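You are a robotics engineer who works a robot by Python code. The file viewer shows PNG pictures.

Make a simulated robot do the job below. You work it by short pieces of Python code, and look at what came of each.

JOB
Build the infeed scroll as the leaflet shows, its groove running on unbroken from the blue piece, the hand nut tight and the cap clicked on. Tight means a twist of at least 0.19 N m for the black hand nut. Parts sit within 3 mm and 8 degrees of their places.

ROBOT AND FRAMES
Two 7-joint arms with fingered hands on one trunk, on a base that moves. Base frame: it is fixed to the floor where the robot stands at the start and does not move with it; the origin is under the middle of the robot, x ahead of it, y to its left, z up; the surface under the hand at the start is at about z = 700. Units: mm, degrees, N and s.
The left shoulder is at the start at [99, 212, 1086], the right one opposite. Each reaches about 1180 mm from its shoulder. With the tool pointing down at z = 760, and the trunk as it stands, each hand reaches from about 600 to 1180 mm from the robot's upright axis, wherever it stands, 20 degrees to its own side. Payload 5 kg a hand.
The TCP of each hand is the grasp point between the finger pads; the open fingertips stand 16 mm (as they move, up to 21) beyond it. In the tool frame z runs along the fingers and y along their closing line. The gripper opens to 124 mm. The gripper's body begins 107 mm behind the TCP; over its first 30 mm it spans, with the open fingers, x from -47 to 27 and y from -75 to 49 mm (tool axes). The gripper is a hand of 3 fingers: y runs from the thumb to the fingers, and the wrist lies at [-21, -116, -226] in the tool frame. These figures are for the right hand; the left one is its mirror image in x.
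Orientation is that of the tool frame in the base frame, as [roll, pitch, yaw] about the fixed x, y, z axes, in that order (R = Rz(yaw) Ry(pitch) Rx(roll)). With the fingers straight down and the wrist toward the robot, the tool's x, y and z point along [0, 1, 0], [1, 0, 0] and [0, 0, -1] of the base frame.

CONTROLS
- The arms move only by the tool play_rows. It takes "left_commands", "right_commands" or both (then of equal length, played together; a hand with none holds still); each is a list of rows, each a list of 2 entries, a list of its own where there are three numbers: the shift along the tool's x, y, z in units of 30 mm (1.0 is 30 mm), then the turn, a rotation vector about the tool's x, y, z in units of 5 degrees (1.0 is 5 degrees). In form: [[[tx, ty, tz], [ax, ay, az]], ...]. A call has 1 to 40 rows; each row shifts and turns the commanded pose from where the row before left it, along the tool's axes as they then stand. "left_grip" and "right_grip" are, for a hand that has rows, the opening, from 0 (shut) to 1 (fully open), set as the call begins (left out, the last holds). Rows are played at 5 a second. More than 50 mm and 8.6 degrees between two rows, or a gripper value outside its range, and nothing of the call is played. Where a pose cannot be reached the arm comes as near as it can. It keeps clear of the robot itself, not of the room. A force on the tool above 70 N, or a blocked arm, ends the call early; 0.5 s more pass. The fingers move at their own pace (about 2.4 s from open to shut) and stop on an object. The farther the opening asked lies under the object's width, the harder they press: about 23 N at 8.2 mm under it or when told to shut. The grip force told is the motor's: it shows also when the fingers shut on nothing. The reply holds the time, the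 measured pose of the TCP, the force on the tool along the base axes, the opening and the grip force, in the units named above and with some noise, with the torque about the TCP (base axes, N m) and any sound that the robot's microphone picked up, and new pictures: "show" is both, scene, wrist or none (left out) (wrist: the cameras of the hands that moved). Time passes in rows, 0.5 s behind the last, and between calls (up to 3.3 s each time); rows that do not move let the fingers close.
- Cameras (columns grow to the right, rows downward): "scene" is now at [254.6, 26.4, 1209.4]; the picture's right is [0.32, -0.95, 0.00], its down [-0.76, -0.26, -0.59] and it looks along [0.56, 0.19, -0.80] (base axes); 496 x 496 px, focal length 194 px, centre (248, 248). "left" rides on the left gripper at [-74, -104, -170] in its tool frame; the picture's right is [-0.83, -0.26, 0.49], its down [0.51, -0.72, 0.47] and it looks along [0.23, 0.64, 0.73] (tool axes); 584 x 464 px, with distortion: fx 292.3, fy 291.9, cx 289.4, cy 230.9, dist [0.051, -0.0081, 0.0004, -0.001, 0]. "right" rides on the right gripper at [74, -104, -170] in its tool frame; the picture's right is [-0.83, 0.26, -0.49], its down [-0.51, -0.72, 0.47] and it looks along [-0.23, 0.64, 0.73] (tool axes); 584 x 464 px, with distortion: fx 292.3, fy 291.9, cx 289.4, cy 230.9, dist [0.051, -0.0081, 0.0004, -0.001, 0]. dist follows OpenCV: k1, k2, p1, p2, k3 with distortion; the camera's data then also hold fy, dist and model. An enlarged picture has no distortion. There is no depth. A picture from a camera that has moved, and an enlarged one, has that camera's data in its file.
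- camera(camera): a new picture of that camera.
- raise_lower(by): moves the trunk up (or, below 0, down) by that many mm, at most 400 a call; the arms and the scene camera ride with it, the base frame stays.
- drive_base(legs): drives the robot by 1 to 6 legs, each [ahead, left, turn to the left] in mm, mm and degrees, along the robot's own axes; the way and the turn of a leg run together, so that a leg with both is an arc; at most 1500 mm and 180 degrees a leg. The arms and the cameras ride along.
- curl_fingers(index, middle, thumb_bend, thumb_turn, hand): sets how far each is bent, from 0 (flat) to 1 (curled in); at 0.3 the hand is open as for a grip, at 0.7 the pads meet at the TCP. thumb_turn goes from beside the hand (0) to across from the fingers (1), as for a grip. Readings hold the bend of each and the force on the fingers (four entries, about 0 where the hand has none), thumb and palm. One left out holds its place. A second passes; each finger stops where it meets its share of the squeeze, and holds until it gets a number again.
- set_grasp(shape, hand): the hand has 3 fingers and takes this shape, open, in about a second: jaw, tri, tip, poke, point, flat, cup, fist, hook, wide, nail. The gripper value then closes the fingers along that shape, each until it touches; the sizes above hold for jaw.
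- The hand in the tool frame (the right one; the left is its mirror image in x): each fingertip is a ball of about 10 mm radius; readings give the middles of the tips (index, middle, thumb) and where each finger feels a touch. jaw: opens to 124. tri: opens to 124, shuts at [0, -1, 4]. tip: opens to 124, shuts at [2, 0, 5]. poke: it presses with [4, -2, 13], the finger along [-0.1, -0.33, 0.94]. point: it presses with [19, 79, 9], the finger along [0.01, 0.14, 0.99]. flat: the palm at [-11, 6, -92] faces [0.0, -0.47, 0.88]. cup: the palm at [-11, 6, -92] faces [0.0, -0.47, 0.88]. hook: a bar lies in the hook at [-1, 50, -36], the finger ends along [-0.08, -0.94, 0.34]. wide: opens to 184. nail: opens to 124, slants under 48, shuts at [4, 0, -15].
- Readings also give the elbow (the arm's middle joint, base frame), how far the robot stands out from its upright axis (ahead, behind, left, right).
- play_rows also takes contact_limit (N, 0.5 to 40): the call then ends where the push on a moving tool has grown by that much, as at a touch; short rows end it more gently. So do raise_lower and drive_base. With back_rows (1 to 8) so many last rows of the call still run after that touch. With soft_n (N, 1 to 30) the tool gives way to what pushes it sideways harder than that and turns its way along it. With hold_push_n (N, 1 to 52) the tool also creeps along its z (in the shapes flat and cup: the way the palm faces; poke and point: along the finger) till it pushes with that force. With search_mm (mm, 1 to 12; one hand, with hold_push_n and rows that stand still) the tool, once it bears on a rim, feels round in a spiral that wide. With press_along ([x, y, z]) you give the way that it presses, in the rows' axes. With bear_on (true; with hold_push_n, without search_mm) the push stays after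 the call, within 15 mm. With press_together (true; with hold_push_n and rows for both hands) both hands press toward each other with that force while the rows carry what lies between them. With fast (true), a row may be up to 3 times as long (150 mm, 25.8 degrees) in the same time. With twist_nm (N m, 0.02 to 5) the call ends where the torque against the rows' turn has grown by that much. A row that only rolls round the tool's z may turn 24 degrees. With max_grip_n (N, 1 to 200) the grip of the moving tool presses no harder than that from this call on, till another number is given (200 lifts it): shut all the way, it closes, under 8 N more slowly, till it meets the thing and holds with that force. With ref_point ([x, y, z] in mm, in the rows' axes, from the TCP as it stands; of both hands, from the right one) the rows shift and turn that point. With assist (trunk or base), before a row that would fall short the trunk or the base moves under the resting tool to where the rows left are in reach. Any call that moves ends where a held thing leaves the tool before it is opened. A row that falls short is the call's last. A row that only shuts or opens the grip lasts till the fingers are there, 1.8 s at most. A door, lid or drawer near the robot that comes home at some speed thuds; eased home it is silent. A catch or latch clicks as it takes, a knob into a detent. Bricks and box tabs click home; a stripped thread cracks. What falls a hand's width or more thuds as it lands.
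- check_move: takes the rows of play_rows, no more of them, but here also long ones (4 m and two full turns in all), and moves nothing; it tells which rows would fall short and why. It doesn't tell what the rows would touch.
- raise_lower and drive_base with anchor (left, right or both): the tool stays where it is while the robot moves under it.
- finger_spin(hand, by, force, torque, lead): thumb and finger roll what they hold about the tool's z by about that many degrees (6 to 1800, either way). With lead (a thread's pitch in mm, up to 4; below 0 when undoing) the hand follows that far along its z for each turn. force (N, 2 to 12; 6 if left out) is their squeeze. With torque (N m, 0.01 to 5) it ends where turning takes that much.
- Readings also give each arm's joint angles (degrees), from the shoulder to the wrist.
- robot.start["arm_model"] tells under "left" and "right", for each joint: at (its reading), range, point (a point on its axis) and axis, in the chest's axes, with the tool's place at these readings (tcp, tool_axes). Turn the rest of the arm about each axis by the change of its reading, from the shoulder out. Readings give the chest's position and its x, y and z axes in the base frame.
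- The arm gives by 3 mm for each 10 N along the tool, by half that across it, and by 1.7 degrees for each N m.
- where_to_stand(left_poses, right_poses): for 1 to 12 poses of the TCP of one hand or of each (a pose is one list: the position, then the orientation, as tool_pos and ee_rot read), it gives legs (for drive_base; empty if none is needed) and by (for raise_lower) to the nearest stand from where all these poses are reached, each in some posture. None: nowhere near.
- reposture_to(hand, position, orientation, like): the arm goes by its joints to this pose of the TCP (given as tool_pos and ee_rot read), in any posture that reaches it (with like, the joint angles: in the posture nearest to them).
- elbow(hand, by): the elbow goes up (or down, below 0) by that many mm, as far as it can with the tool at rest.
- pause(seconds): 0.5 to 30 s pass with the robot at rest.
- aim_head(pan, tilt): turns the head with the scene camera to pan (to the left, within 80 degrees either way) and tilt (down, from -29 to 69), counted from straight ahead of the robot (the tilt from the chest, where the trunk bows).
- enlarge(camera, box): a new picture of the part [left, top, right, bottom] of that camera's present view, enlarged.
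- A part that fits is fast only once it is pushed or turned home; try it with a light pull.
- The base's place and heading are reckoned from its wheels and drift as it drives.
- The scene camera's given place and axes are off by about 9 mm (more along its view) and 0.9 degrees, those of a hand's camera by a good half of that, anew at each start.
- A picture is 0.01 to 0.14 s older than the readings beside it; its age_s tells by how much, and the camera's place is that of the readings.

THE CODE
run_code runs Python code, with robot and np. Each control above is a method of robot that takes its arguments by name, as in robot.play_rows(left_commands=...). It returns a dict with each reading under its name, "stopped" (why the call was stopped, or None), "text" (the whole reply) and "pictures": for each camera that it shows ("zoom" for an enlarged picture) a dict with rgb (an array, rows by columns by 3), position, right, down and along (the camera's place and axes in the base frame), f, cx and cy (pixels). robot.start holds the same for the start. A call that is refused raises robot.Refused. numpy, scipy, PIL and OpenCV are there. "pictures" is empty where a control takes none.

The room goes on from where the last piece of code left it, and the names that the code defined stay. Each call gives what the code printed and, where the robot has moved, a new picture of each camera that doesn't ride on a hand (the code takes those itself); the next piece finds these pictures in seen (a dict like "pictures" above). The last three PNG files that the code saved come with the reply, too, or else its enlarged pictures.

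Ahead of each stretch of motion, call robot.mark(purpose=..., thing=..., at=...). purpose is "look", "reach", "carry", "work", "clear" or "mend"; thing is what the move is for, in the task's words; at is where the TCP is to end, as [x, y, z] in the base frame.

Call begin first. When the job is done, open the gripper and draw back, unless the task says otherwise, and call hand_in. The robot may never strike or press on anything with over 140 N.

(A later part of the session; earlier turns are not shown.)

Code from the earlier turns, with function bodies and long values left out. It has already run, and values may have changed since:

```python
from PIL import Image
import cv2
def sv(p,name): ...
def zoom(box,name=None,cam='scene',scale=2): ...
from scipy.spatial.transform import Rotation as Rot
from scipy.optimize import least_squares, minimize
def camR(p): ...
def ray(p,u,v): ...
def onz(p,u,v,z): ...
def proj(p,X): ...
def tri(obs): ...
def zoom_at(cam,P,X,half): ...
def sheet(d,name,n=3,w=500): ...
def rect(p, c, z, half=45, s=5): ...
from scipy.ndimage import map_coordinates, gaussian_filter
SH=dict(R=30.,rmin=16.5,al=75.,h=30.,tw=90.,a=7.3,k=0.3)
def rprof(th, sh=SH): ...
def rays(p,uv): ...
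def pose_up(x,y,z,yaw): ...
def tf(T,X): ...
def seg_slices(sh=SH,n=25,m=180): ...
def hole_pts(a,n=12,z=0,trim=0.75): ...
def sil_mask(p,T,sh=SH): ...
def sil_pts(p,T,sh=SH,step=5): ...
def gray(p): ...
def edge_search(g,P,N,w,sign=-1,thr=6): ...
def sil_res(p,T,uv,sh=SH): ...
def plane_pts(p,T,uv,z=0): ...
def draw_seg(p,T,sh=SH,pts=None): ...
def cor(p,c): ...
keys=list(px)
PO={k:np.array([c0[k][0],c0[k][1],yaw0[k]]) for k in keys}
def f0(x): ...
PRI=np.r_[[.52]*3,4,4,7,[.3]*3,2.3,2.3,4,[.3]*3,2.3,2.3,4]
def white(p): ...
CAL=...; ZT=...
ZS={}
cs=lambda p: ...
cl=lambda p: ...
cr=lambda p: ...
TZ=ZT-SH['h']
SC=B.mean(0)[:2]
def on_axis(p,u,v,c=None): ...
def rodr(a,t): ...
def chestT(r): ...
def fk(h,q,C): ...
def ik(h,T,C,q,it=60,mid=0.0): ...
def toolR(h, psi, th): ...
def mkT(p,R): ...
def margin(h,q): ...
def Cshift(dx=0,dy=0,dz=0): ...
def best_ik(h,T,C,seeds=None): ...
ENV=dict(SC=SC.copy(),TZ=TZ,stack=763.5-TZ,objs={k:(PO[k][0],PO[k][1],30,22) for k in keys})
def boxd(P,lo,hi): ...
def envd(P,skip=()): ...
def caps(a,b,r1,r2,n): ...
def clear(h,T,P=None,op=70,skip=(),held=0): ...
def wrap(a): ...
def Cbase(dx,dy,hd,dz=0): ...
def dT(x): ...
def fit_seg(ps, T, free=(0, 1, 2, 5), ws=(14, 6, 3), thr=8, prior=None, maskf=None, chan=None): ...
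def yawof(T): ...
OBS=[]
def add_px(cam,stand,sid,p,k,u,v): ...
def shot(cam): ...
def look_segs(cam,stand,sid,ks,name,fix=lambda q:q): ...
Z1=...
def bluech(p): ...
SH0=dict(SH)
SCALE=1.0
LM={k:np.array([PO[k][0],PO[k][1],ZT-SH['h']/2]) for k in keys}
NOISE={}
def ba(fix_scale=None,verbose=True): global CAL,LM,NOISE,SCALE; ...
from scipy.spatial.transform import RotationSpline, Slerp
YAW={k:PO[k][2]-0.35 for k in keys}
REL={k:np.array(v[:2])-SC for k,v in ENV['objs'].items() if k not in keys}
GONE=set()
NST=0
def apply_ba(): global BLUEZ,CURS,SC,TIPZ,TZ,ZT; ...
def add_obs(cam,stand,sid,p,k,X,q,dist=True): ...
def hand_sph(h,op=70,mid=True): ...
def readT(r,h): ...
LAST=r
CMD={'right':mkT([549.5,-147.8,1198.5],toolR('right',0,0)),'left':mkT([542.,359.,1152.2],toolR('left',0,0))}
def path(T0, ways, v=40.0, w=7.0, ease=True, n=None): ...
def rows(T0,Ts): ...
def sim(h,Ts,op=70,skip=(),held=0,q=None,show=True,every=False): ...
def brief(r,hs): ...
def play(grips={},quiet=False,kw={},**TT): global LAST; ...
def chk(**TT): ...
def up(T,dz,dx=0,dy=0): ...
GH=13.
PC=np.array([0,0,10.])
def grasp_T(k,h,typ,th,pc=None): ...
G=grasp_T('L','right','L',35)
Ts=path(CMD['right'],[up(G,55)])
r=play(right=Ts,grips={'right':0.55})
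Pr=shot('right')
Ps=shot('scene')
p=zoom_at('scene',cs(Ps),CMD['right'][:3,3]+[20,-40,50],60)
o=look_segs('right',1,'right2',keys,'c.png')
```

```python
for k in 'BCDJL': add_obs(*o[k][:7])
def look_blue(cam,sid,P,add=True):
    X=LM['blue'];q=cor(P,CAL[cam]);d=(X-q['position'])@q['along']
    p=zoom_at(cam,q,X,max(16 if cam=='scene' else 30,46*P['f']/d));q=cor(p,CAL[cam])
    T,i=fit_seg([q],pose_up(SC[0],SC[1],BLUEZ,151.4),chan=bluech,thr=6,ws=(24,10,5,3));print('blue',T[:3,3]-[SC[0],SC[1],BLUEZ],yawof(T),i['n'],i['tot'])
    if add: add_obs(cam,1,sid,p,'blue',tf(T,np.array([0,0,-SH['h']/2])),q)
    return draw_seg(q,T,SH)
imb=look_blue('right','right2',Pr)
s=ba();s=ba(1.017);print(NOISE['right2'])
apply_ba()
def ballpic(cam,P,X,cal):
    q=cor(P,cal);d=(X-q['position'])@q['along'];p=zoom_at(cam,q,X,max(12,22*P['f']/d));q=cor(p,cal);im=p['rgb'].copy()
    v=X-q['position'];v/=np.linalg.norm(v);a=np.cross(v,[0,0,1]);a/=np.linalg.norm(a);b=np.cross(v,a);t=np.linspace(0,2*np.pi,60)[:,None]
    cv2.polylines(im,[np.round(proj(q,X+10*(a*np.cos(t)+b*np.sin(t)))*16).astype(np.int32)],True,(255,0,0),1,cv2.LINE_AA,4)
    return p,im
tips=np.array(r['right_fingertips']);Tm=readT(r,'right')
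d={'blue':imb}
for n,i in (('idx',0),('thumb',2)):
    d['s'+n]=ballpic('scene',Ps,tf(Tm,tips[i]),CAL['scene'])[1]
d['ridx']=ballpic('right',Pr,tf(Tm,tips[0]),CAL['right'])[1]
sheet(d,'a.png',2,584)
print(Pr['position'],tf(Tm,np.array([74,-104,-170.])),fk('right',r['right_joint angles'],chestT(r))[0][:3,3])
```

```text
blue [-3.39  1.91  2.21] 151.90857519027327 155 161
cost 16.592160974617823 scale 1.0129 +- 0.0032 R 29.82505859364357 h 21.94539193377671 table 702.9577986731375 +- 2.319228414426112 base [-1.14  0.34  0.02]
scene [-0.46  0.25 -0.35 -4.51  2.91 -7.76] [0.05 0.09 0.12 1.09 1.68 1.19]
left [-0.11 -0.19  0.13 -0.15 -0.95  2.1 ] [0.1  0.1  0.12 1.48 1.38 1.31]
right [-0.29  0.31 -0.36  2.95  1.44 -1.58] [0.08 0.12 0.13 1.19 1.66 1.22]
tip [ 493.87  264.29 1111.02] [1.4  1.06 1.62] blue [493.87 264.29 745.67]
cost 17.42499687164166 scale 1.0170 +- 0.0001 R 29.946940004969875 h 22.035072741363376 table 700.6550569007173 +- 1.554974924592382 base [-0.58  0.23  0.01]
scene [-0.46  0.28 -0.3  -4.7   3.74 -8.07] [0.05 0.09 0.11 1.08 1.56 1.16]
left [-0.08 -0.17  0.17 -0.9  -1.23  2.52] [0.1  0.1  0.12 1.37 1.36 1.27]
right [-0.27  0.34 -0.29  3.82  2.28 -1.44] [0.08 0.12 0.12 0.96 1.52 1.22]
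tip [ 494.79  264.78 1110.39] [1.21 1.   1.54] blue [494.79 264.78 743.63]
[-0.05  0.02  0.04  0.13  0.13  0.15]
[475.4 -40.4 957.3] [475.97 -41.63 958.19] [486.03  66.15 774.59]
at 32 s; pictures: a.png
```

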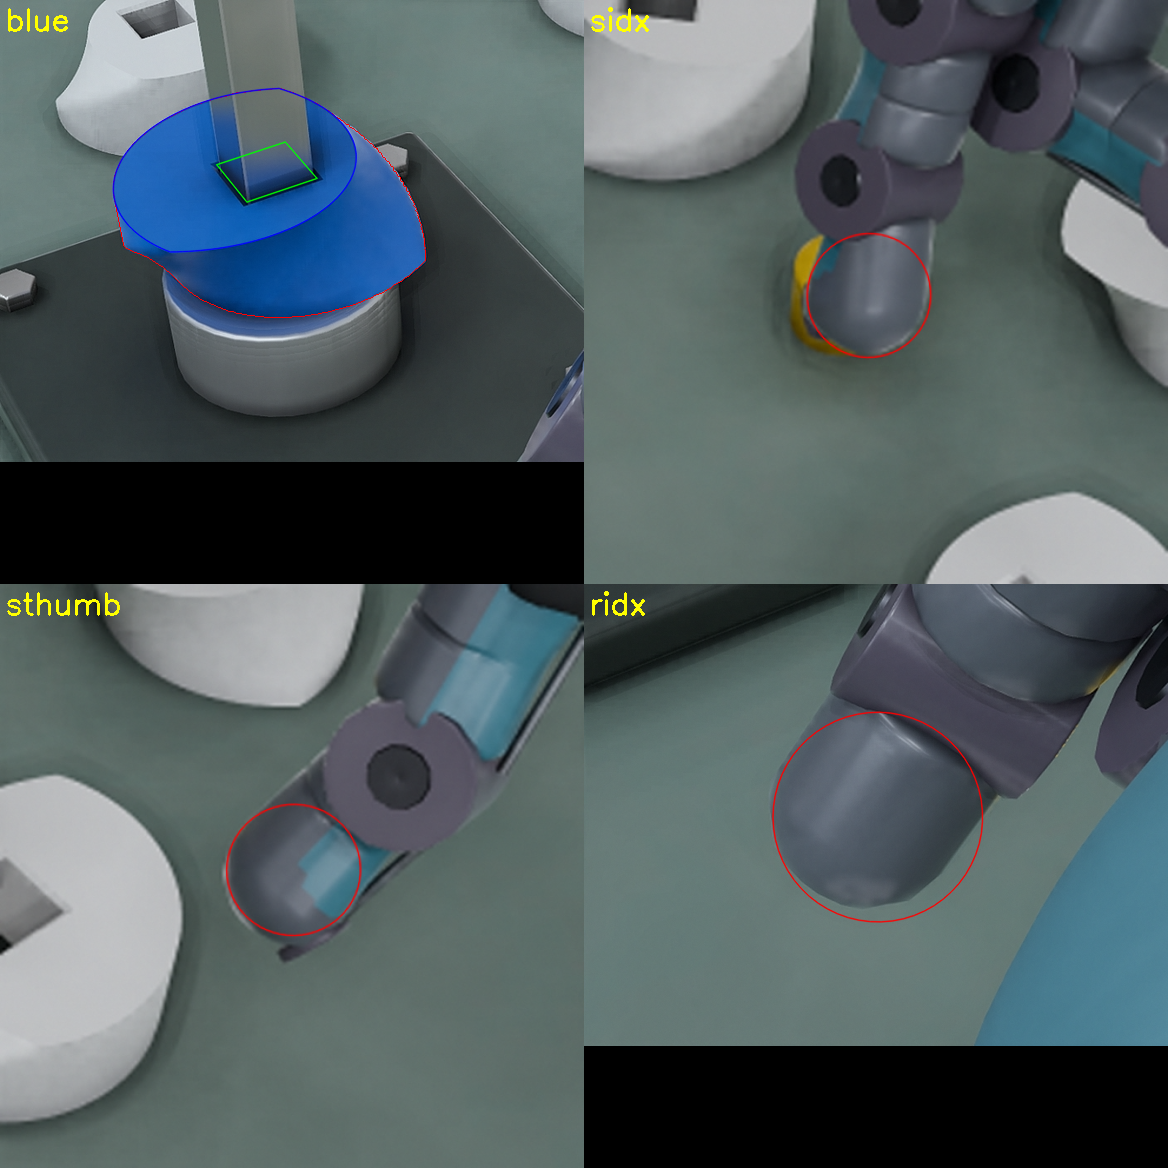

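```python
def sync(h,r,g=0.5):
    M=readT(r,h);CMD[h][:3,3]+=g*(M[:3,3]-CMD[h][:3,3])
    CMD[h][:3,:3]=Rot.from_rotvec(g*Rot.from_matrix(M[:3,:3]@CMD[h][:3,:3].T).as_rotvec()).as_matrix()@CMD[h][:3,:3]
sync('right',r,0.6)
def clear(h,T,P=None,op=70,skip=(),held=0):
    S=hand_sph(h,op);S[:,2]-=4*(S[:,2]>0)
    lab=['tip' if i in(0,8) else 'hand' for i in range(len(S))]
    if held: S=np.vstack([S,[0,0,5,held]]);lab.append('tip')
    X=np.c_[tf(T,S[:,:3]),S[:,3]]
    if P is not None:
        m=P[5]*.5+P[4]*.5
        F=np.vstack([caps(P[5],m,50,80,4),caps(m,P[4],80,70,3),caps(P[4],P[3],70,70,3),caps(P[3],P[2],75,75,6)]);X=np.vstack([X,F]);lab+=['arm']*len(F)
    D=envd(X[:,:3],skip);out=[]
    for k,v in D.items():
        d=v-X[:,3]
        if k=='table': d=np.where(np.array(lab)=='tip',99,d)
        i=d.argmin();out.append((round(float(d[i])),k,lab[i]))
    return sorted(out)[:3]
GH=13.5;PC=np.array([0.2,-0.4,5.])
G=grasp_T('L','right','L',35);print(G[:3,3])
r=play(right=path(CMD['right'],[G],v=20),kw=dict(contact_limit=5))
if not r['stopped']:
    Ps=shot('scene');p=zoom_at('scene',cs(Ps),LM['L'],22);Image.fromarray(p['rgb']).resize((992,992),Image.LANCZOS).save('a.png')
    Pr=shot('right');p=zoom_at('right',cr(Pr),LM['L'],90);Image.fromarray(p['rgb']).resize((1168,924),Image.LANCZOS).save('b.png')
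```

```text
[483.14  65.81 718.14]
t 34.5 stopped: None
right pos [484.3, 64.8, 717.3] err [ 1.16 -1.01 -0.84] [ 0.42 -0.07 -0.06] F [-0.4, -0.6, 0.9] M [-0.01, -0.06, -0.04] open 67.8 grip 0.1
   tips [[0.6, 43.6, 5.3], [-12.3, -5.0, -56.5], [-0.3, -44.5, 4.2]] ff [0.0, 0.1, 0.0, 0.0, 0.0, 0.0] q [86.9, 32.2, -60.2, 98.3, 97.1, -67.8, -5.0] el [296.1, -441.8, 833.1]
  >> right joints allow a turn about the tool's z of: [210.0, -150.0]
at 35 s; pictures: scene, a.png, b.png
```

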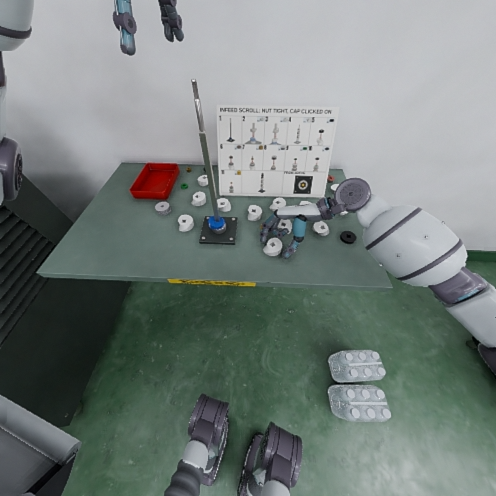

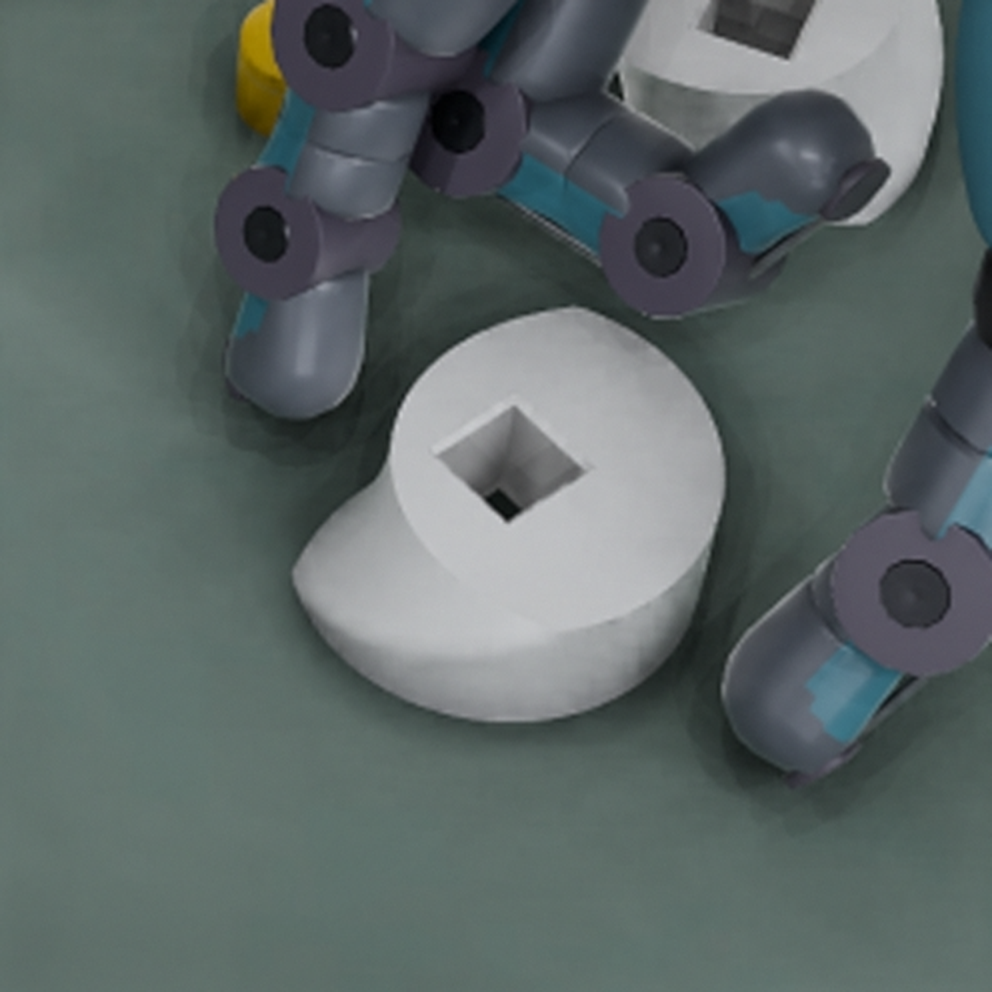

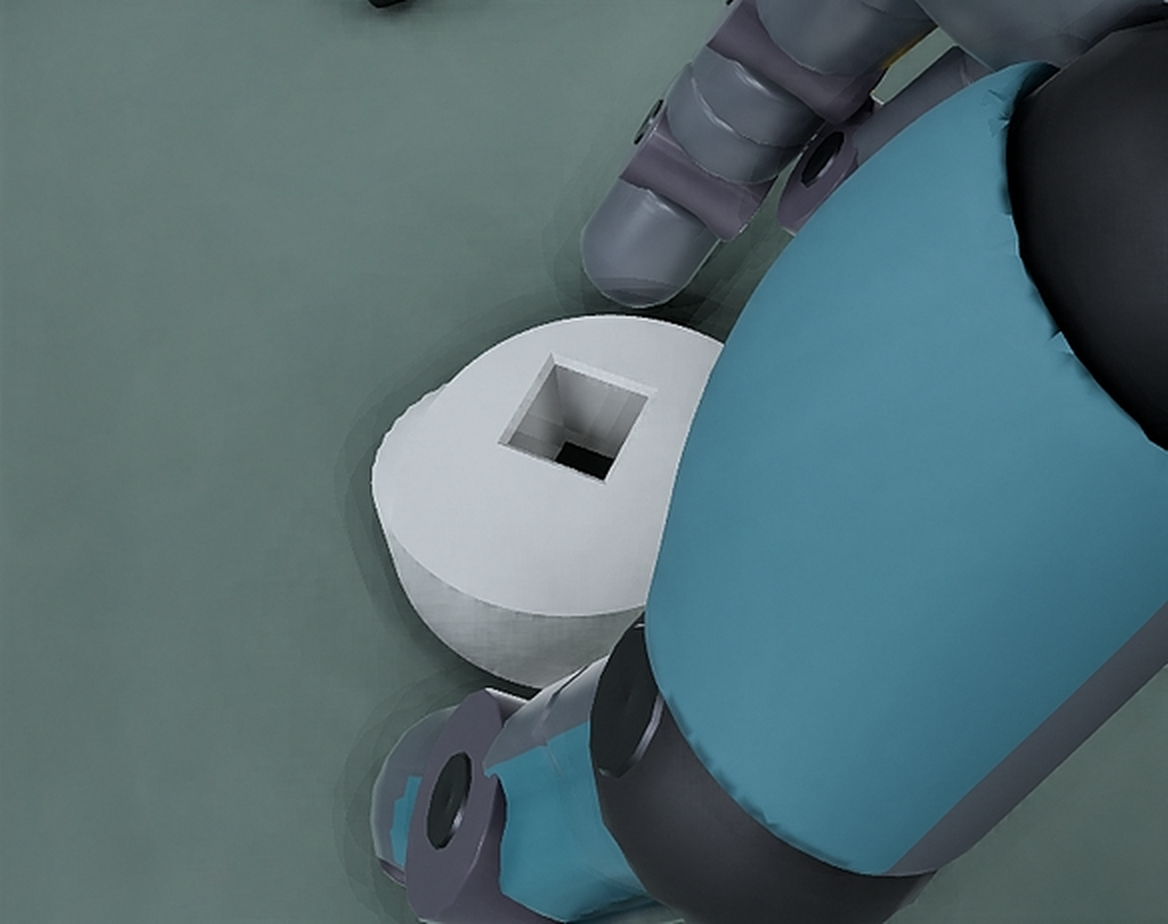

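```python
CT={'right':dict(position=np.array([74.2,-104.4,-169.9]),right=np.array([-0.8305,0.2617,-0.4916]),down=np.array([-0.5066,-0.7217,0.4717]),along=np.array([-0.2315,0.6407,0.7321])),
    'left':dict(position=np.array([-74.2,-104.4,-169.9]),right=np.array([-0.8305,-0.2617,0.4916]),down=np.array([0.5066,-0.7217,0.4717]),along=np.array([0.2315,0.6407,0.7321]))}
def intool(h,p):
    q=dict(p);q.update(CT[h]);return cor(q,CAL[h])
def moved(q,T):
    q=dict(q);q['position']=tf(T,np.array(q['position']))
    for a in('right','down','along'): q[a]=T[:3,:3]@np.array(q[a])
    return q
def describe(T): # tilt of z and yaw
    return 'pos %s tilt(x,y) %s yaw %.1f'%(T[:3,3],np.degrees(np.arcsin(T[:2,2])),yawof(T))
def nothand(p,E,N):
    # inner side must be whitish
    Q=E-N*4;a=np.stack([map_coordinates(p['rgb'][...,i].astype(float),[Q[:,1],Q[:,0]],order=1,mode='nearest') for i in range(3)],1)
    return (np.abs(a[:,2]-a[:,0])<25)&(a[:,0]>70)
T0=pose_up(PO['L'][0],PO['L'][1],ZT,PO['L'][2])
T,i=fit_seg([cr(p)],T0,ws=(14,6,3),maskf=nothand);print(describe(T),T[:3,3]-T0[:3,3],i['n'],i['tot'])
add_obs('right',1,'right3',p,'L',tf(T,np.array([0,0,-SH['h']/2])),cr(p))
q=moved(intool('right',p),CMD['right']);T,i=fit_seg([q],T0,ws=(14,6,3),maskf=nothand);print('by CMD',describe(T),T[:3,3]-T0[:3,3],i['n'],i['tot'])
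imb=look_blue('right','right3',Pr)
robot.mark(purpose='reach',thing='scroll segment 1',at=list(map(float,G[:3,3])))
r=play(right=[CMD['right']],grips={'right':0.2},kw=dict(max_grip_n=18))
Pr=shot('right');p=zoom_at('right',cr(Pr),LM['L'],70);q=moved(intool('right',p),CMD['right'])
T1,i=fit_seg([q],T,free=range(6),ws=(14,6,3),maskf=nothand);print('closed',describe(T1),T1[:3,3]-T0[:3,3],i['n'],i['tot'])
Ps=shot('scene');p2=zoom_at('scene',cs(Ps),LM['L'],22)
T2,i=fit_seg([cs(p2)],T0,free=range(6),ws=(14,6,3),maskf=nothand);print('scene',describe(T2),T2[:3,3]-T0[:3,3],i['n'],i['tot'])
sheet({'r':draw_seg(q,T1,SH),'s':draw_seg(cs(p2),T2,SH)},'a.png',2,700)
```

```text
pos [482.63  73.25 723.09] tilt(x,y) [0. 0.] yaw -77.8 [-0.09  0.64  0.4 ] 84 86
by CMD pos [482.23  71.19 723.28] tilt(x,y) [0. 0.] yaw -78.0 [-0.49 -1.42  0.59] 83 84
blue [0.39 1.15 0.28] 151.42365359508634 156 159
t 36.1 stopped: None
right pos [484.3, 64.8, 717.3] err [ 1.16 -1.01 -0.84] [ 0.42 -0.07 -0.06] F [0.0, 0.1, -0.5] M [0.01, -0.04, -0.01] open 42.3 grip 18.1
   tips [[0.9, 28.2, 5.3], [-12.3, -5.5, -63.2], [0.1, -32.4, 3.7]] ff [17.2, 0.1, 0.0, 0.0, 17.3, 0.0] q [86.9, 32.2, -60.2, 98.3, 97.1, -67.8, -5.0] el [292.7, -439.4, 834.7]
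  >> right joints allow a turn about the tool's z of: [210.0, -150.0]
closed pos [481.86  69.66 725.04] tilt(x,y) [-0.65  0.41] yaw -79.1 [-0.86 -2.95  2.35] 85 88
scene pos [482.38  71.7  723.13] tilt(x,y) [-0.63 -0.6 ] yaw -77.5 [-0.34 -0.91  0.44] 128 131
at 36 s; pictures: scene, a.png
```

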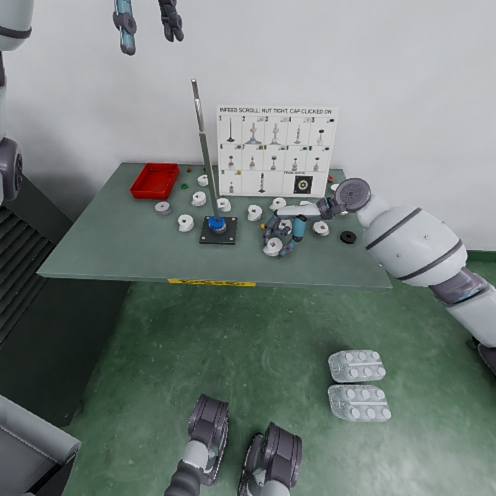

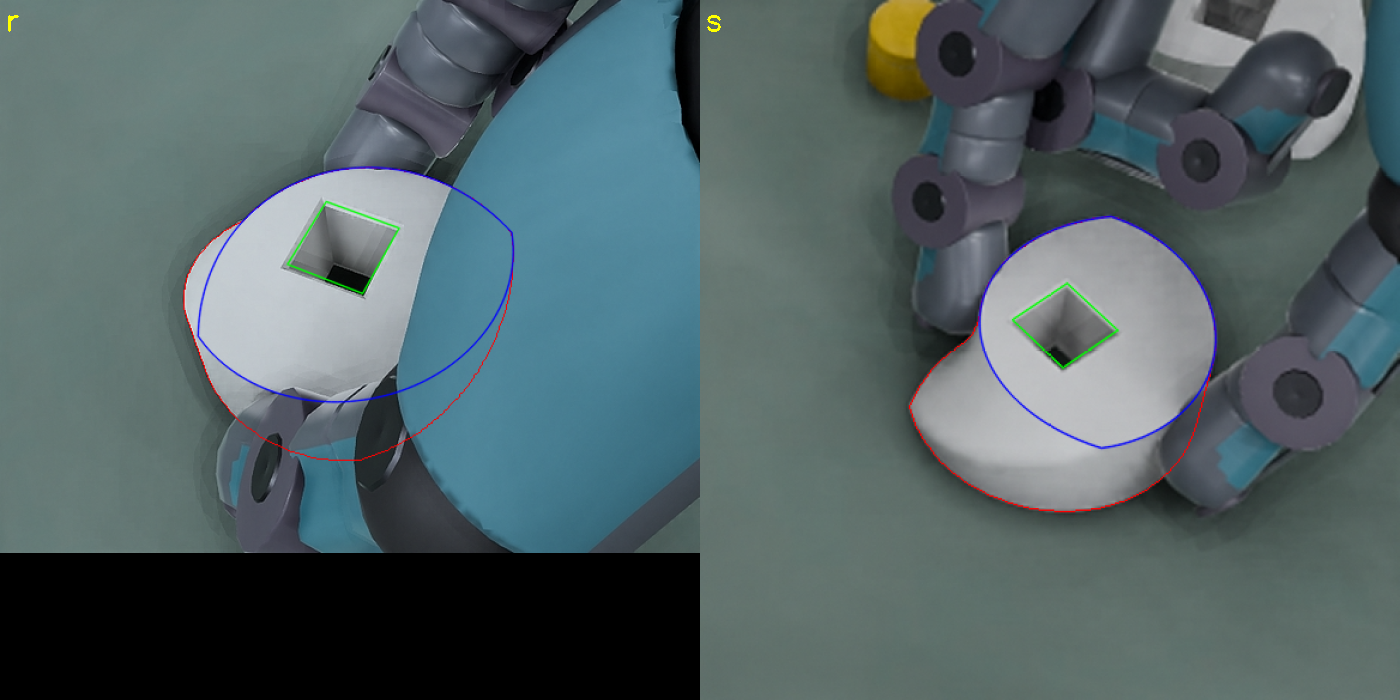

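```python
s=ba(1.017,False);apply_ba();print(SC,TIPZ,TZ,BLUEZ)
GONE.add('L')
HELD={'right':np.linalg.inv(CMD['right'])@pose_up(482.3,71.4,ZT,-77.8)}
BY=151.6
def level_yaw(n): return BY+90*n
def tool_for(h,Tp): return Tp@np.linalg.inv(HELD[h])
def interpT(A,B,s):
    return mkT(A[:3,3]*(1-s)+B[:3,3]*s,Slerp([0,1],Rot.from_matrix([A[:3,:3],B[:3,:3]]))(s).as_matrix())
def carry_path(h,Tgoal,side=None,rad=95,lift=45,over=14):
    T0=CMD[h];d=(T0[:2,3]-Tgoal[:2,3]) if side is None else np.array([np.cos(np.radians(side)),np.sin(np.radians(side))]);d=d/np.linalg.norm(d)
    W=interpT(T0,Tgoal,0.92);W[:3,3]=Tgoal[:3,3]+np.r_[d*rad,over]
    W2=up(Tgoal,over*.8,*(d*rad*.25))
    return path(T0,[up(T0,lift),W,W2,Tgoal])
Tg=tool_for('right',pose_up(SC[0],SC[1],TIPZ+7+22,level_yaw(1)))
Ts=carry_path('right',Tg);sim('right',Ts,op=45,held=0);
def held_clear(h,Ts,R=30,hh=22):
    out=[]
    for A,B in zip([CMD[h]]+Ts[:-1],Ts):
        for s in (.25,.5,.75,1):
            c=(interpT(A,B,s)@HELD[h])[:3,3];a=np.linalg.norm(c[:2]-SC)-R-7;b=c[2]-hh-TIPZ;out.append(max(a,b))
    print('held part to shaft',np.round(min(out),1),np.round(out[-24::2]))
held_clear('right',Ts);chk(right=Ts)
```

```text
[494.82 264.84] 1110.442158135928 700.7050659874758 754.6457695048277
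right 16 rows; margin 32 q [125  16 -61 105  76 -73  74] [(19, ('shaft', 'tip'), 15), (31, ('table', 'hand'), 0), (35, ('J', 'hand'), 0), (45, ('cap', 'hand'), 0), (69, ('cap', 'tip'), 1)]
held part to shaft 7.0 [77. 72. 68. 63. 53. 38. 21. 19. 16. 13. 10.  8.]
every row is in reach
right fingertips at the last pose, as now bent (base frame): [[517.0, 274.0, 1132.0], [509.0, 213.0, 1180.0], [463.0, 245.0, 1133.0]]
at 36 s; pictures: scene
```

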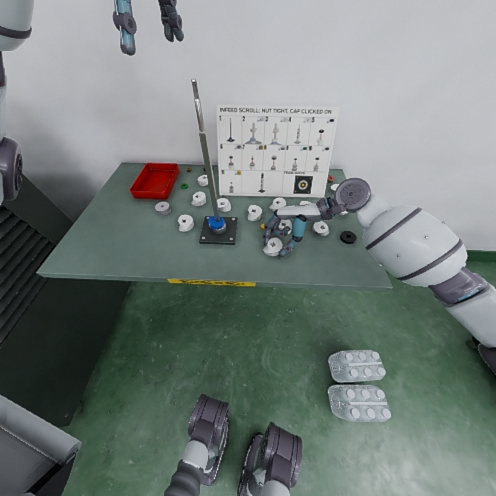

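```python
robot.mark(purpose='carry',thing='scroll segment 1',at=list(map(float,tool_for('right',pose_up(SC[0],SC[1],BLUEZ+22,level_yaw(1)))[:3,3])))
r=play(right=Ts)
Ps=shot('scene');Pr=shot('right');Pl=shot('left')
X=np.r_[SC,TIPZ+8]
zs=zoom_at('scene',cs(Ps),X,26);zr=zoom_at('right',cr(Pr),X+[0,0,5],75);zl=zoom_at('left',cl(Pl),X+[0,0,20],55)
Tp=CMD['right']@HELD['right']
def draw_shaft(q,im,c=None,zt=None):
    c=SC if c is None else c;zt=TIPZ if zt is None else zt;t=np.linspace(0,2*np.pi,40)
    for rr,z in ((4.1,zt),(5,zt-2),(5,zt-28),(6,zt-31)):
        cv2.polylines(im,[np.round(proj(q,np.c_[c[0]+rr*np.cos(t),c[1]+rr*np.sin(t),np.full(40,z)])*16).astype(np.int32)],True,(255,255,0),1,cv2.LINE_AA,4)
    return im
qs=cs(zs);qr=moved(intool('right',zr),CMD['right']);ql=cl(zl)
sheet({n:draw_shaft(q,draw_seg(q,Tp,SH)) for n,q in(('s',qs),('r',qr),('l',ql))},'a.png',3,584)
sheet({n:q['rgb'] for n,q in(('s',qs),('r',qr),('l',ql))},'b.png',3,584)
```

```text
t 39.7 stopped: None
right pos [491.8, 258.0, 1134.1] err [-0.02 -2.05 -0.74] [ 0.11 -0.22 -0.14] F [-0.5, 1.0, -0.6] M [0.0, 0.01, -0.01] open 42.2 grip 18.2
   tips [[0.9, 28.2, 5.3], [-13.1, -3.3, -69.8], [0.1, -32.4, 3.7]] ff [17.2, 0.1, 0.0, 0.0, 17.2, 0.0] q [124.1, 15.4, -59.5, 105.8, 75.0, -74.6, 74.2] el [427.4, -311.1, 1085.2]
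  >> right joints allow a turn about the tool's z of: [140.0, -210.0]
at 40 s; pictures: scene, a.png, b.png
```

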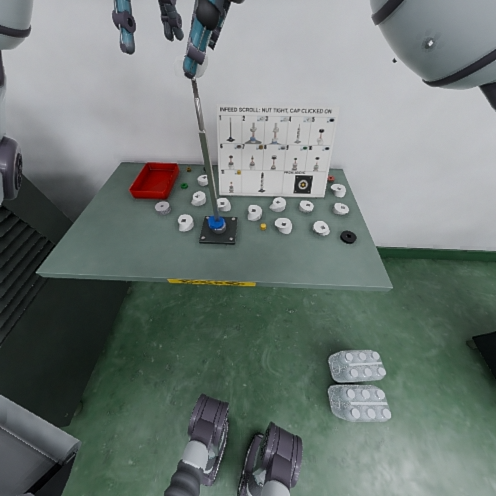

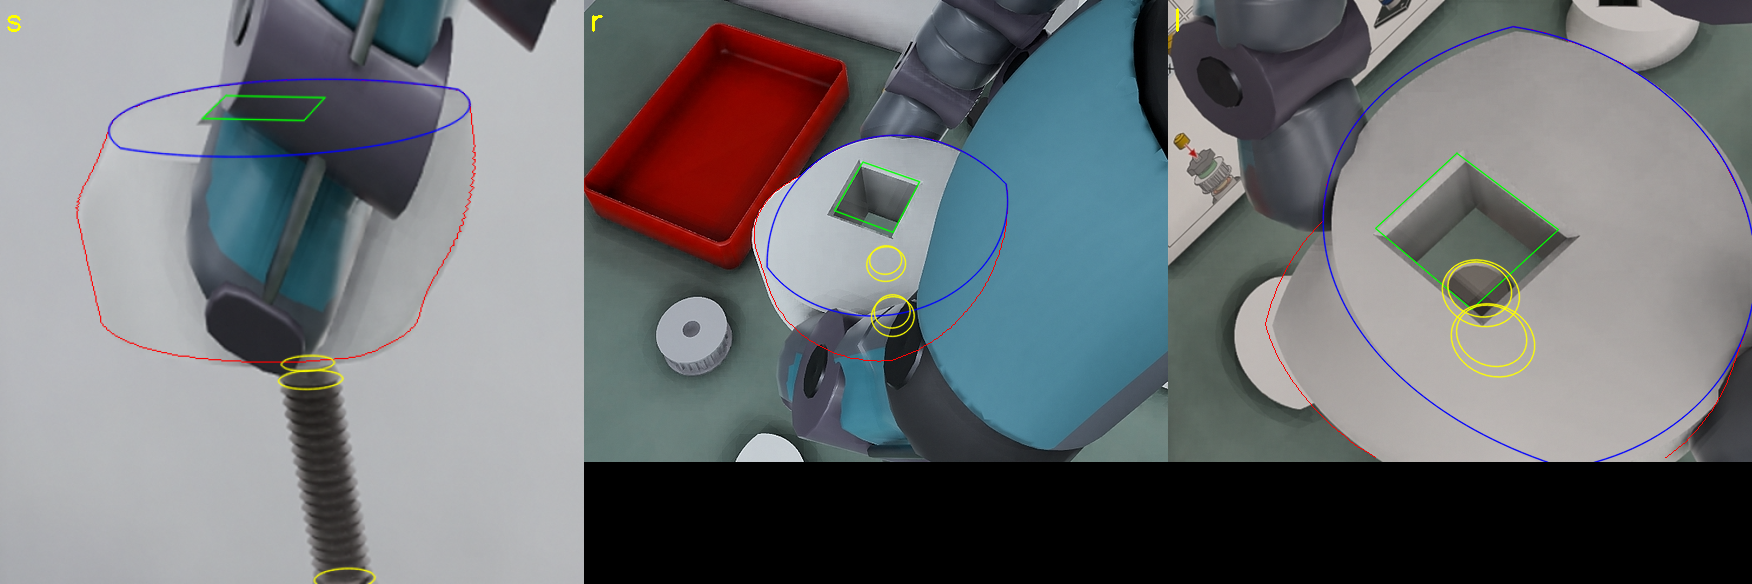

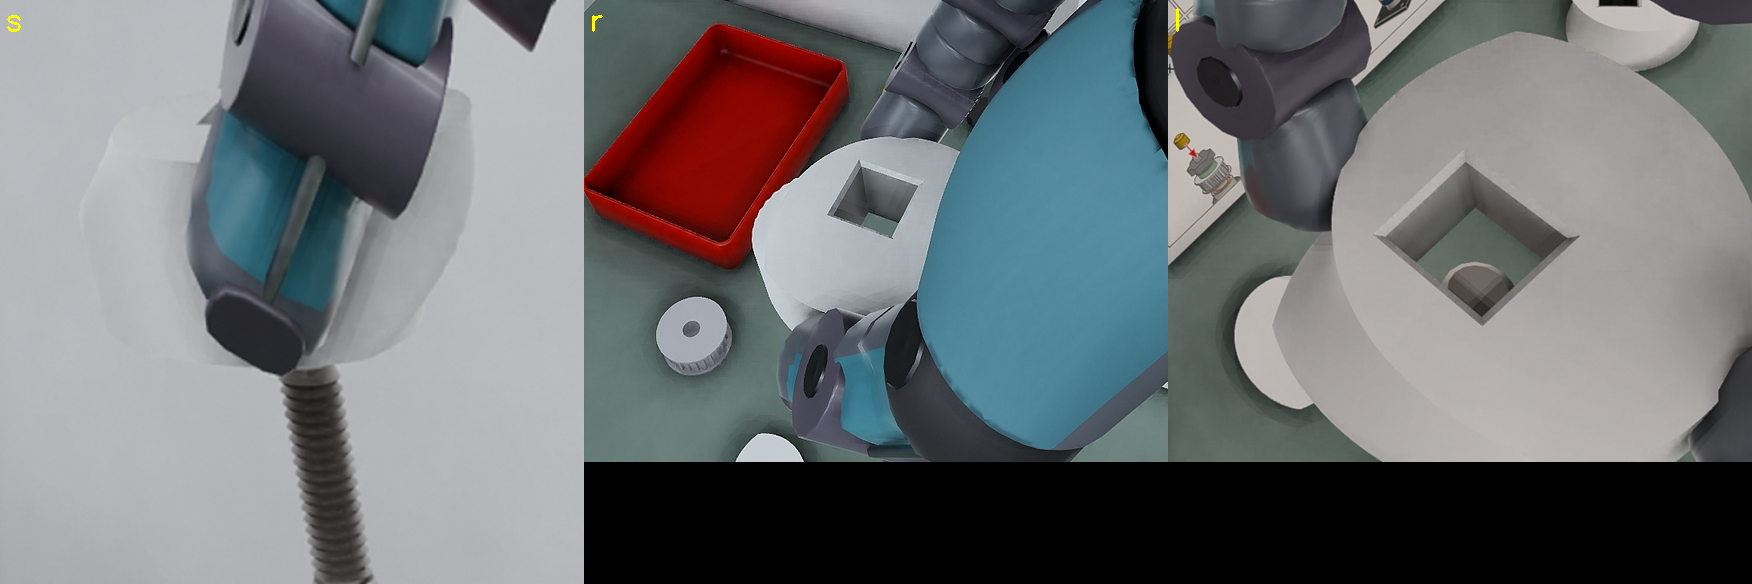

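```python
def fit_seg(ps,T,free=(0,1,2,5),ws=(14,6,3),thr=8,prior=None,maskf=None,chan=None):
    T=T.copy();free=list(free);T00=T.copy()
    for w in ws:
        obs=[]
        for p in ps:
            g=white(p) if chan is None else chan(p)
            P,N=sil_pts(p,T,SH,4)
            if len(P)<5: obs.append(np.zeros((0,2)));continue
            if p.get('faint'):
                g=gaussian_filter(p['rgb'].astype(float).mean(2),1.5);E,ok=edge_search(g,P,N,w,0,0.7)
            else: E,ok=edge_search(g,P,N,w,-1,thr)
            if maskf: ok&=maskf(p,E,N)
            obs.append(E[ok])
        sc=max(0.15,w*0.04)
        def f(x):
            d=np.zeros(6);d[free]=x;Tn=T@dT(d)
            r=np.concatenate([sil_res(p,Tn,E) for p,E in zip(ps,obs) if len(E)])/sc
            r=r/np.sqrt(1+r*r)**0.9
            if prior is not None:
                D=np.linalg.inv(T00)@Tn;r=np.r_[r,np.r_[D[:3,3],np.degrees(Rot.from_matrix(D[:3,:3]).as_rotvec())]/prior]
            return r
        def jac(x):
            return np.array([(f(x+e*0.02)-f(x-e*0.02))/0.04 for e in np.eye(len(x))]).T
        s=least_squares(f,np.zeros(len(free)),jac=jac,max_nfev=25)
        d=np.zeros(6);d[free]=s.x;T=T@dT(d)
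    rs=[sil_res(p,T,E) if len(E) else np.zeros(0) for p,E in zip(ps,obs)];res=np.concatenate(rs)
    return T,dict(n=int((np.abs(res)<.25).sum()),tot=len(res),med=float(np.median(np.abs(res))),obs=obs,each=[(int((np.abs(x)<.25).sum()),len(x)) for x in rs])
def nothand(p,E,N):
    def at(Q): return np.stack([map_coordinates(p['rgb'][...,i].astype(float),[Q[:,1],Q[:,0]],order=1,mode='nearest') for i in range(3)],1)
    a=at(E-N*4);ok=(np.abs(a[:,2]-a[:,0])<22)&(a[:,0]>70)
    if p.get('faint'): b=at(E+N*4);ok&=(a[:,0]>125)&(b[:,0]>125)
    return ok
print(Pl['position'],Ps['position'],Ps['along'])
qs=cs(zs);qs['faint']=True;ql=cor(zl,CAL['left']+NOISE['left1'])
for n,ps in (('l',[ql]),('s',[qs]),('r',[qr]),('ls',[ql,qs])):
    T,i=fit_seg(ps,Tp,free=range(6),ws=(10,5,3),maskf=nothand,prior=np.array([3,3,3,3,3,3.]));print(n,describe(T),T[:3,3]-Tp[:3,3],i['each'])
sheet({n:draw_shaft(q,draw_seg(q,T,SH,E)) for (n,q),E in zip((('l',ql),('s',qs)),i['obs'])},'a.png',2,800)
```

```text
[ 437.8  284.4 1322.1] [ 114.    26.7 1208.4] [ 0.56  0.19 -0.8 ]
l pos [ 493.96  264.17 1139.28] tilt(x,y) [-0.72  0.08] yaw -118.0 [-0.86 -0.67 -0.17] [(134, 135)]
s pos [ 494.86  264.57 1139.12] tilt(x,y) [-0.67  0.04] yaw -119.2 [ 0.04 -0.27 -0.33] [(101, 133)]
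r pos [ 493.58  264.11 1140.82] tilt(x,y) [-0.18  0.37] yaw -118.5 [-1.24 -0.73  1.38] [(78, 82)]
ls pos [ 494.03  264.18 1139.28] tilt(x,y) [-0.48  0.09] yaw -118.3 [-0.79 -0.67 -0.17] [(133, 135), (101, 131)]
at 40 s; pictures: a.png
```

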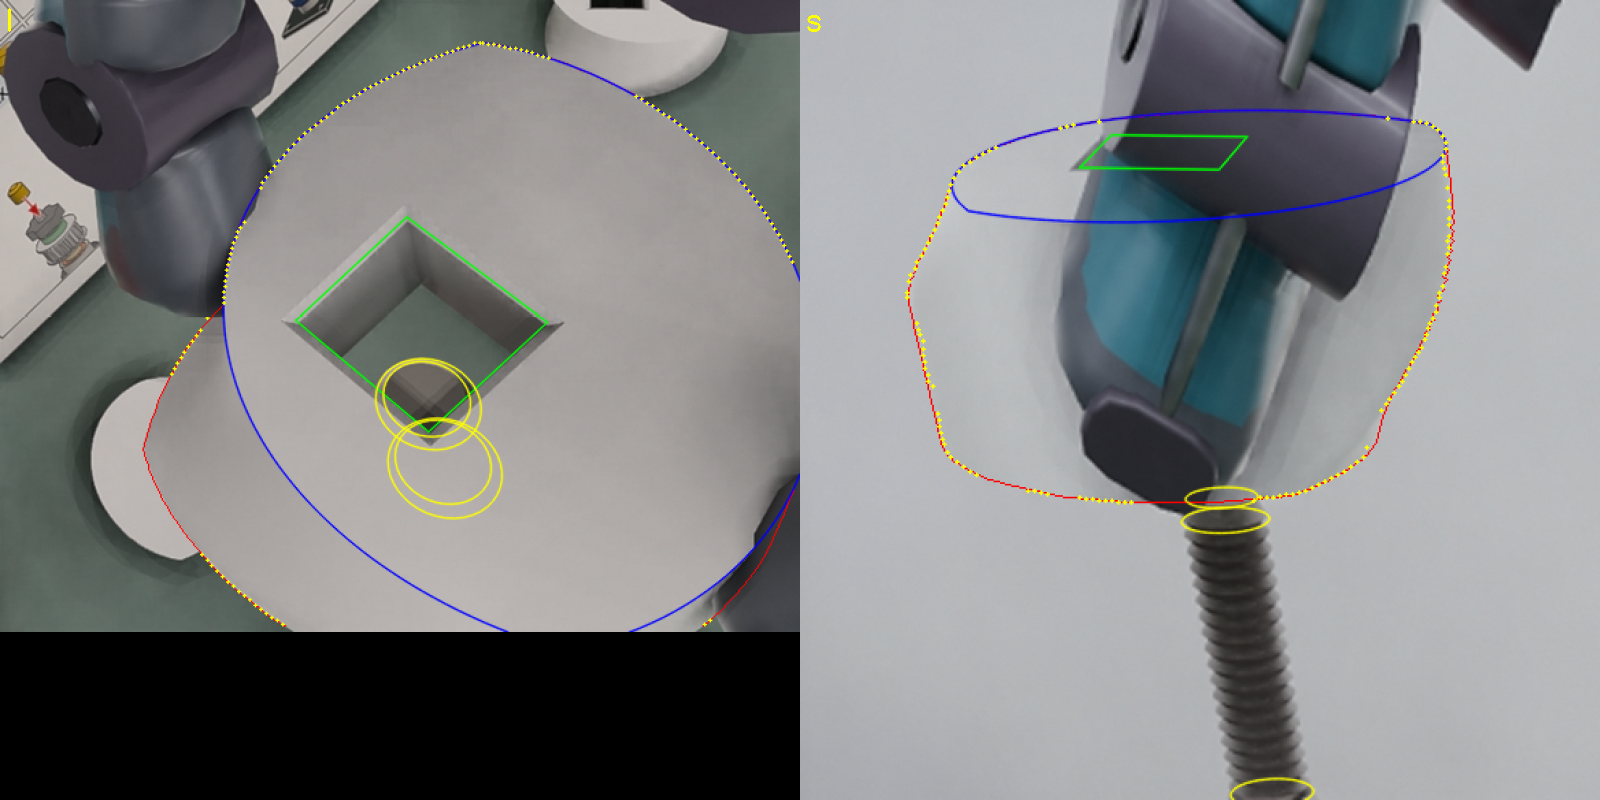

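```python
HELD['right']=np.linalg.inv(CMD['right'])@T
def on_shaft(h,ztop,yaw): return tool_for(h,pose_up(SC[0],SC[1],ztop,yaw))
y1=level_yaw(1)
Ts=[on_shaft('right',z,y1) for z in (TIPZ+25,TIPZ,TIPZ-30,TIPZ-60,TIPZ-80,TIPZ-100)]
sim('right',Ts+[on_shaft('right',z,y1) for z in np.linspace(TIPZ-130,BLUEZ+22,8)],op=45,skip=('stack',))
r=play(right=Ts,kw=dict(contact_limit=6))
Ps=shot('scene');zs=zoom_at('scene',cs(Ps),np.r_[SC,TIPZ-70],45)
Pr=shot('right');zr=zoom_at('right',cr(Pr),np.r_[SC,TIPZ-100],100)
sheet({'s':zs,'r':zr},'a.png',2,700)
```

```text
right 14 rows; margin 32 q [ 98  21 -76 109  49 -55  72] [(9, ('shaft', 'tip'), 1), (41, ('plate', 'tip'), 13), (64, ('D', 'tip'), 13), (99, ('table', 'tip'), 0), (268, ('leaf', 'hand'), 5)]
t 45.4 stopped: None
right pos [492.9, 259.9, 1006.5] err [ 0.33 -0.83  0.48] [ 0.44 -0.21 -0.05] F [0.2, -0.4, -0.4] M [0.01, -0.02, -0.01] open 41.3 grip 18.3
   tips [[0.9, 28.2, 5.3], [-12.9, -3.5, -71.1], [0.9, -32.8, 4.1]] ff [16.7, 0.0, 0.1, 0.0, 16.8, 0.0] q [114.3, 18.4, -65.4, 111.0, 66.0, -67.9, 74.9] el [413.7, -330.3, 1006.3]
  >> right joints allow a turn about the tool's z of: [120.0, -220.0]
at 45 s; pictures: scene, a.png
```

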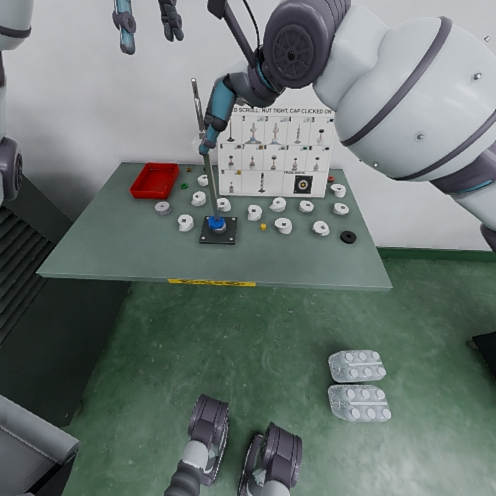

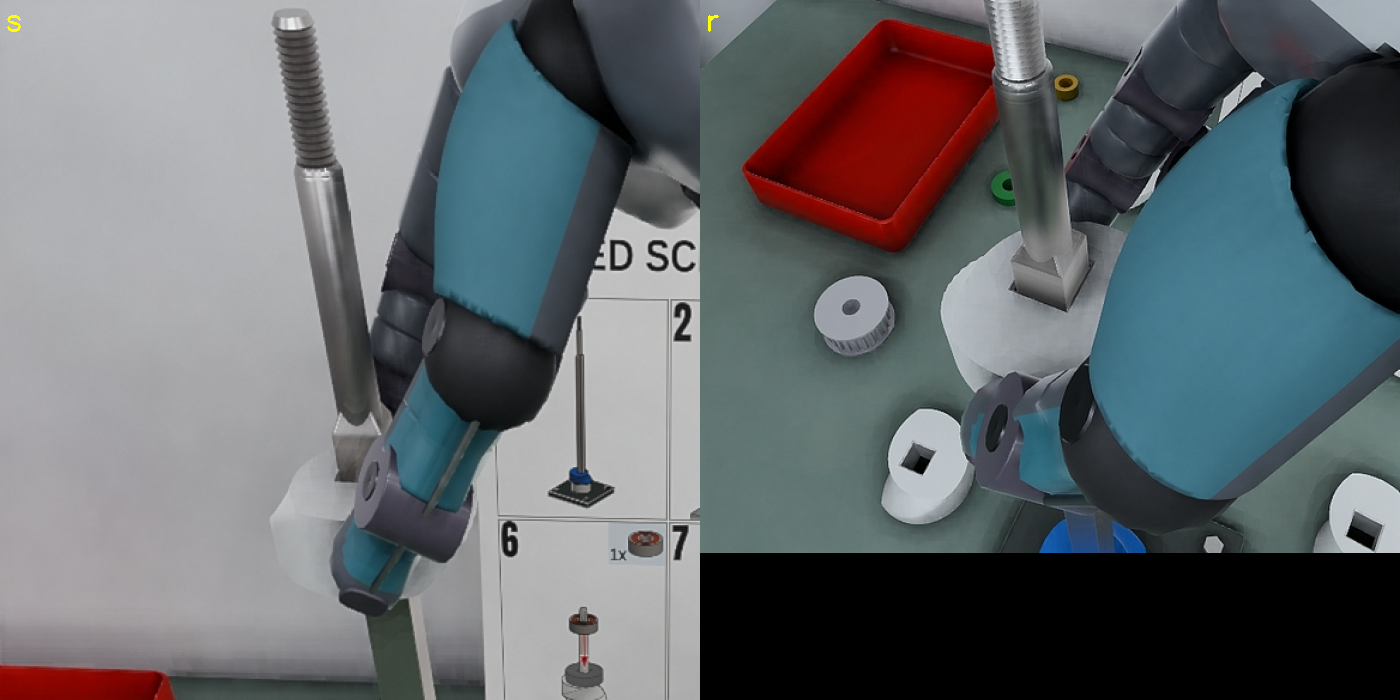

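```python
Ts=path(CMD['right'],[on_shaft('right',BLUEZ+22+10,y1)],v=22)
r=play(right=Ts)
if not r['stopped']:
    r=play(right=[on_shaft('right',BLUEZ+22+2,y1),on_shaft('right',BLUEZ+22-1,y1),on_shaft('right',BLUEZ+22-3,y1)],kw=dict(contact_limit=3))
    print((readT(r,'right')@HELD['right'])[:3,3],BLUEZ+22)
Ps=shot('scene');zs=zoom_at('scene',cs(Ps),np.r_[SC,BLUEZ+5],22)
Pr=shot('right');zr=zoom_at('right',cr(Pr),np.r_[SC,BLUEZ+10],80)
sheet({'s':zs,'r':zr},'a.png',2,700)
```

```text
t 48.3 stopped: None
right pos [493.8, 259.5, 781.8] err [ 1.23 -1.23 -0.42] [ 0.44 -0.21 -0.05] F [-0.8, -0.2, -0.9] M [-0.01, 0.01, 0.04] open 41.3 grip 18.1
   tips [[0.9, 28.2, 5.3], [-12.9, -3.5, -71.1], [-0.6, -33.4, 3.2]] ff [17.0, 0.0, 0.0, 0.0, 17.0, 0.0] q [97.8, 21.2, -75.1, 109.5, 49.3, -55.0, 71.8] el [366.1, -351.8, 875.5]
  >> right joints allow a turn about the tool's z of: [120.0, -210.0]
t 49.9 stopped: stopped in row 3 (right hand): the force on the tool changed by as much as was asked; the commanded pose now lies on the row's line, as far along as the tool got
right pos [493.5, 259.7, 771.1] err [ 0.93 -1.03  1.88] [ 0.41 -0.14  0.  ] F [-0.7, 0.1, -0.5] M [0.0, 0.01, -0.03] open 40.8 grip 18.2
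   tips [[0.9, 28.2, 5.3], [-12.9, -3.5, -71.1], [0.6, -33.2, 3.2]] ff [17.4, 0.1, 0.1, 0.1, 17.4, 0.1] q [96.9, 21.2, -75.4, 109.1, 48.5, -54.4, 71.5] el [361.1, -351.1, 870.0]
  >> right joints allow a turn about the tool's z of: [120.0, -30.0]
  >> stopped in row 3 (right hand): the force on the tool changed by as much as was asked; the commanded pose now lies on the row's line, as far along as the tool got
[495.74 263.78 775.56] 776.6457695048277
at 50 s; pictures: scene, a.png
```

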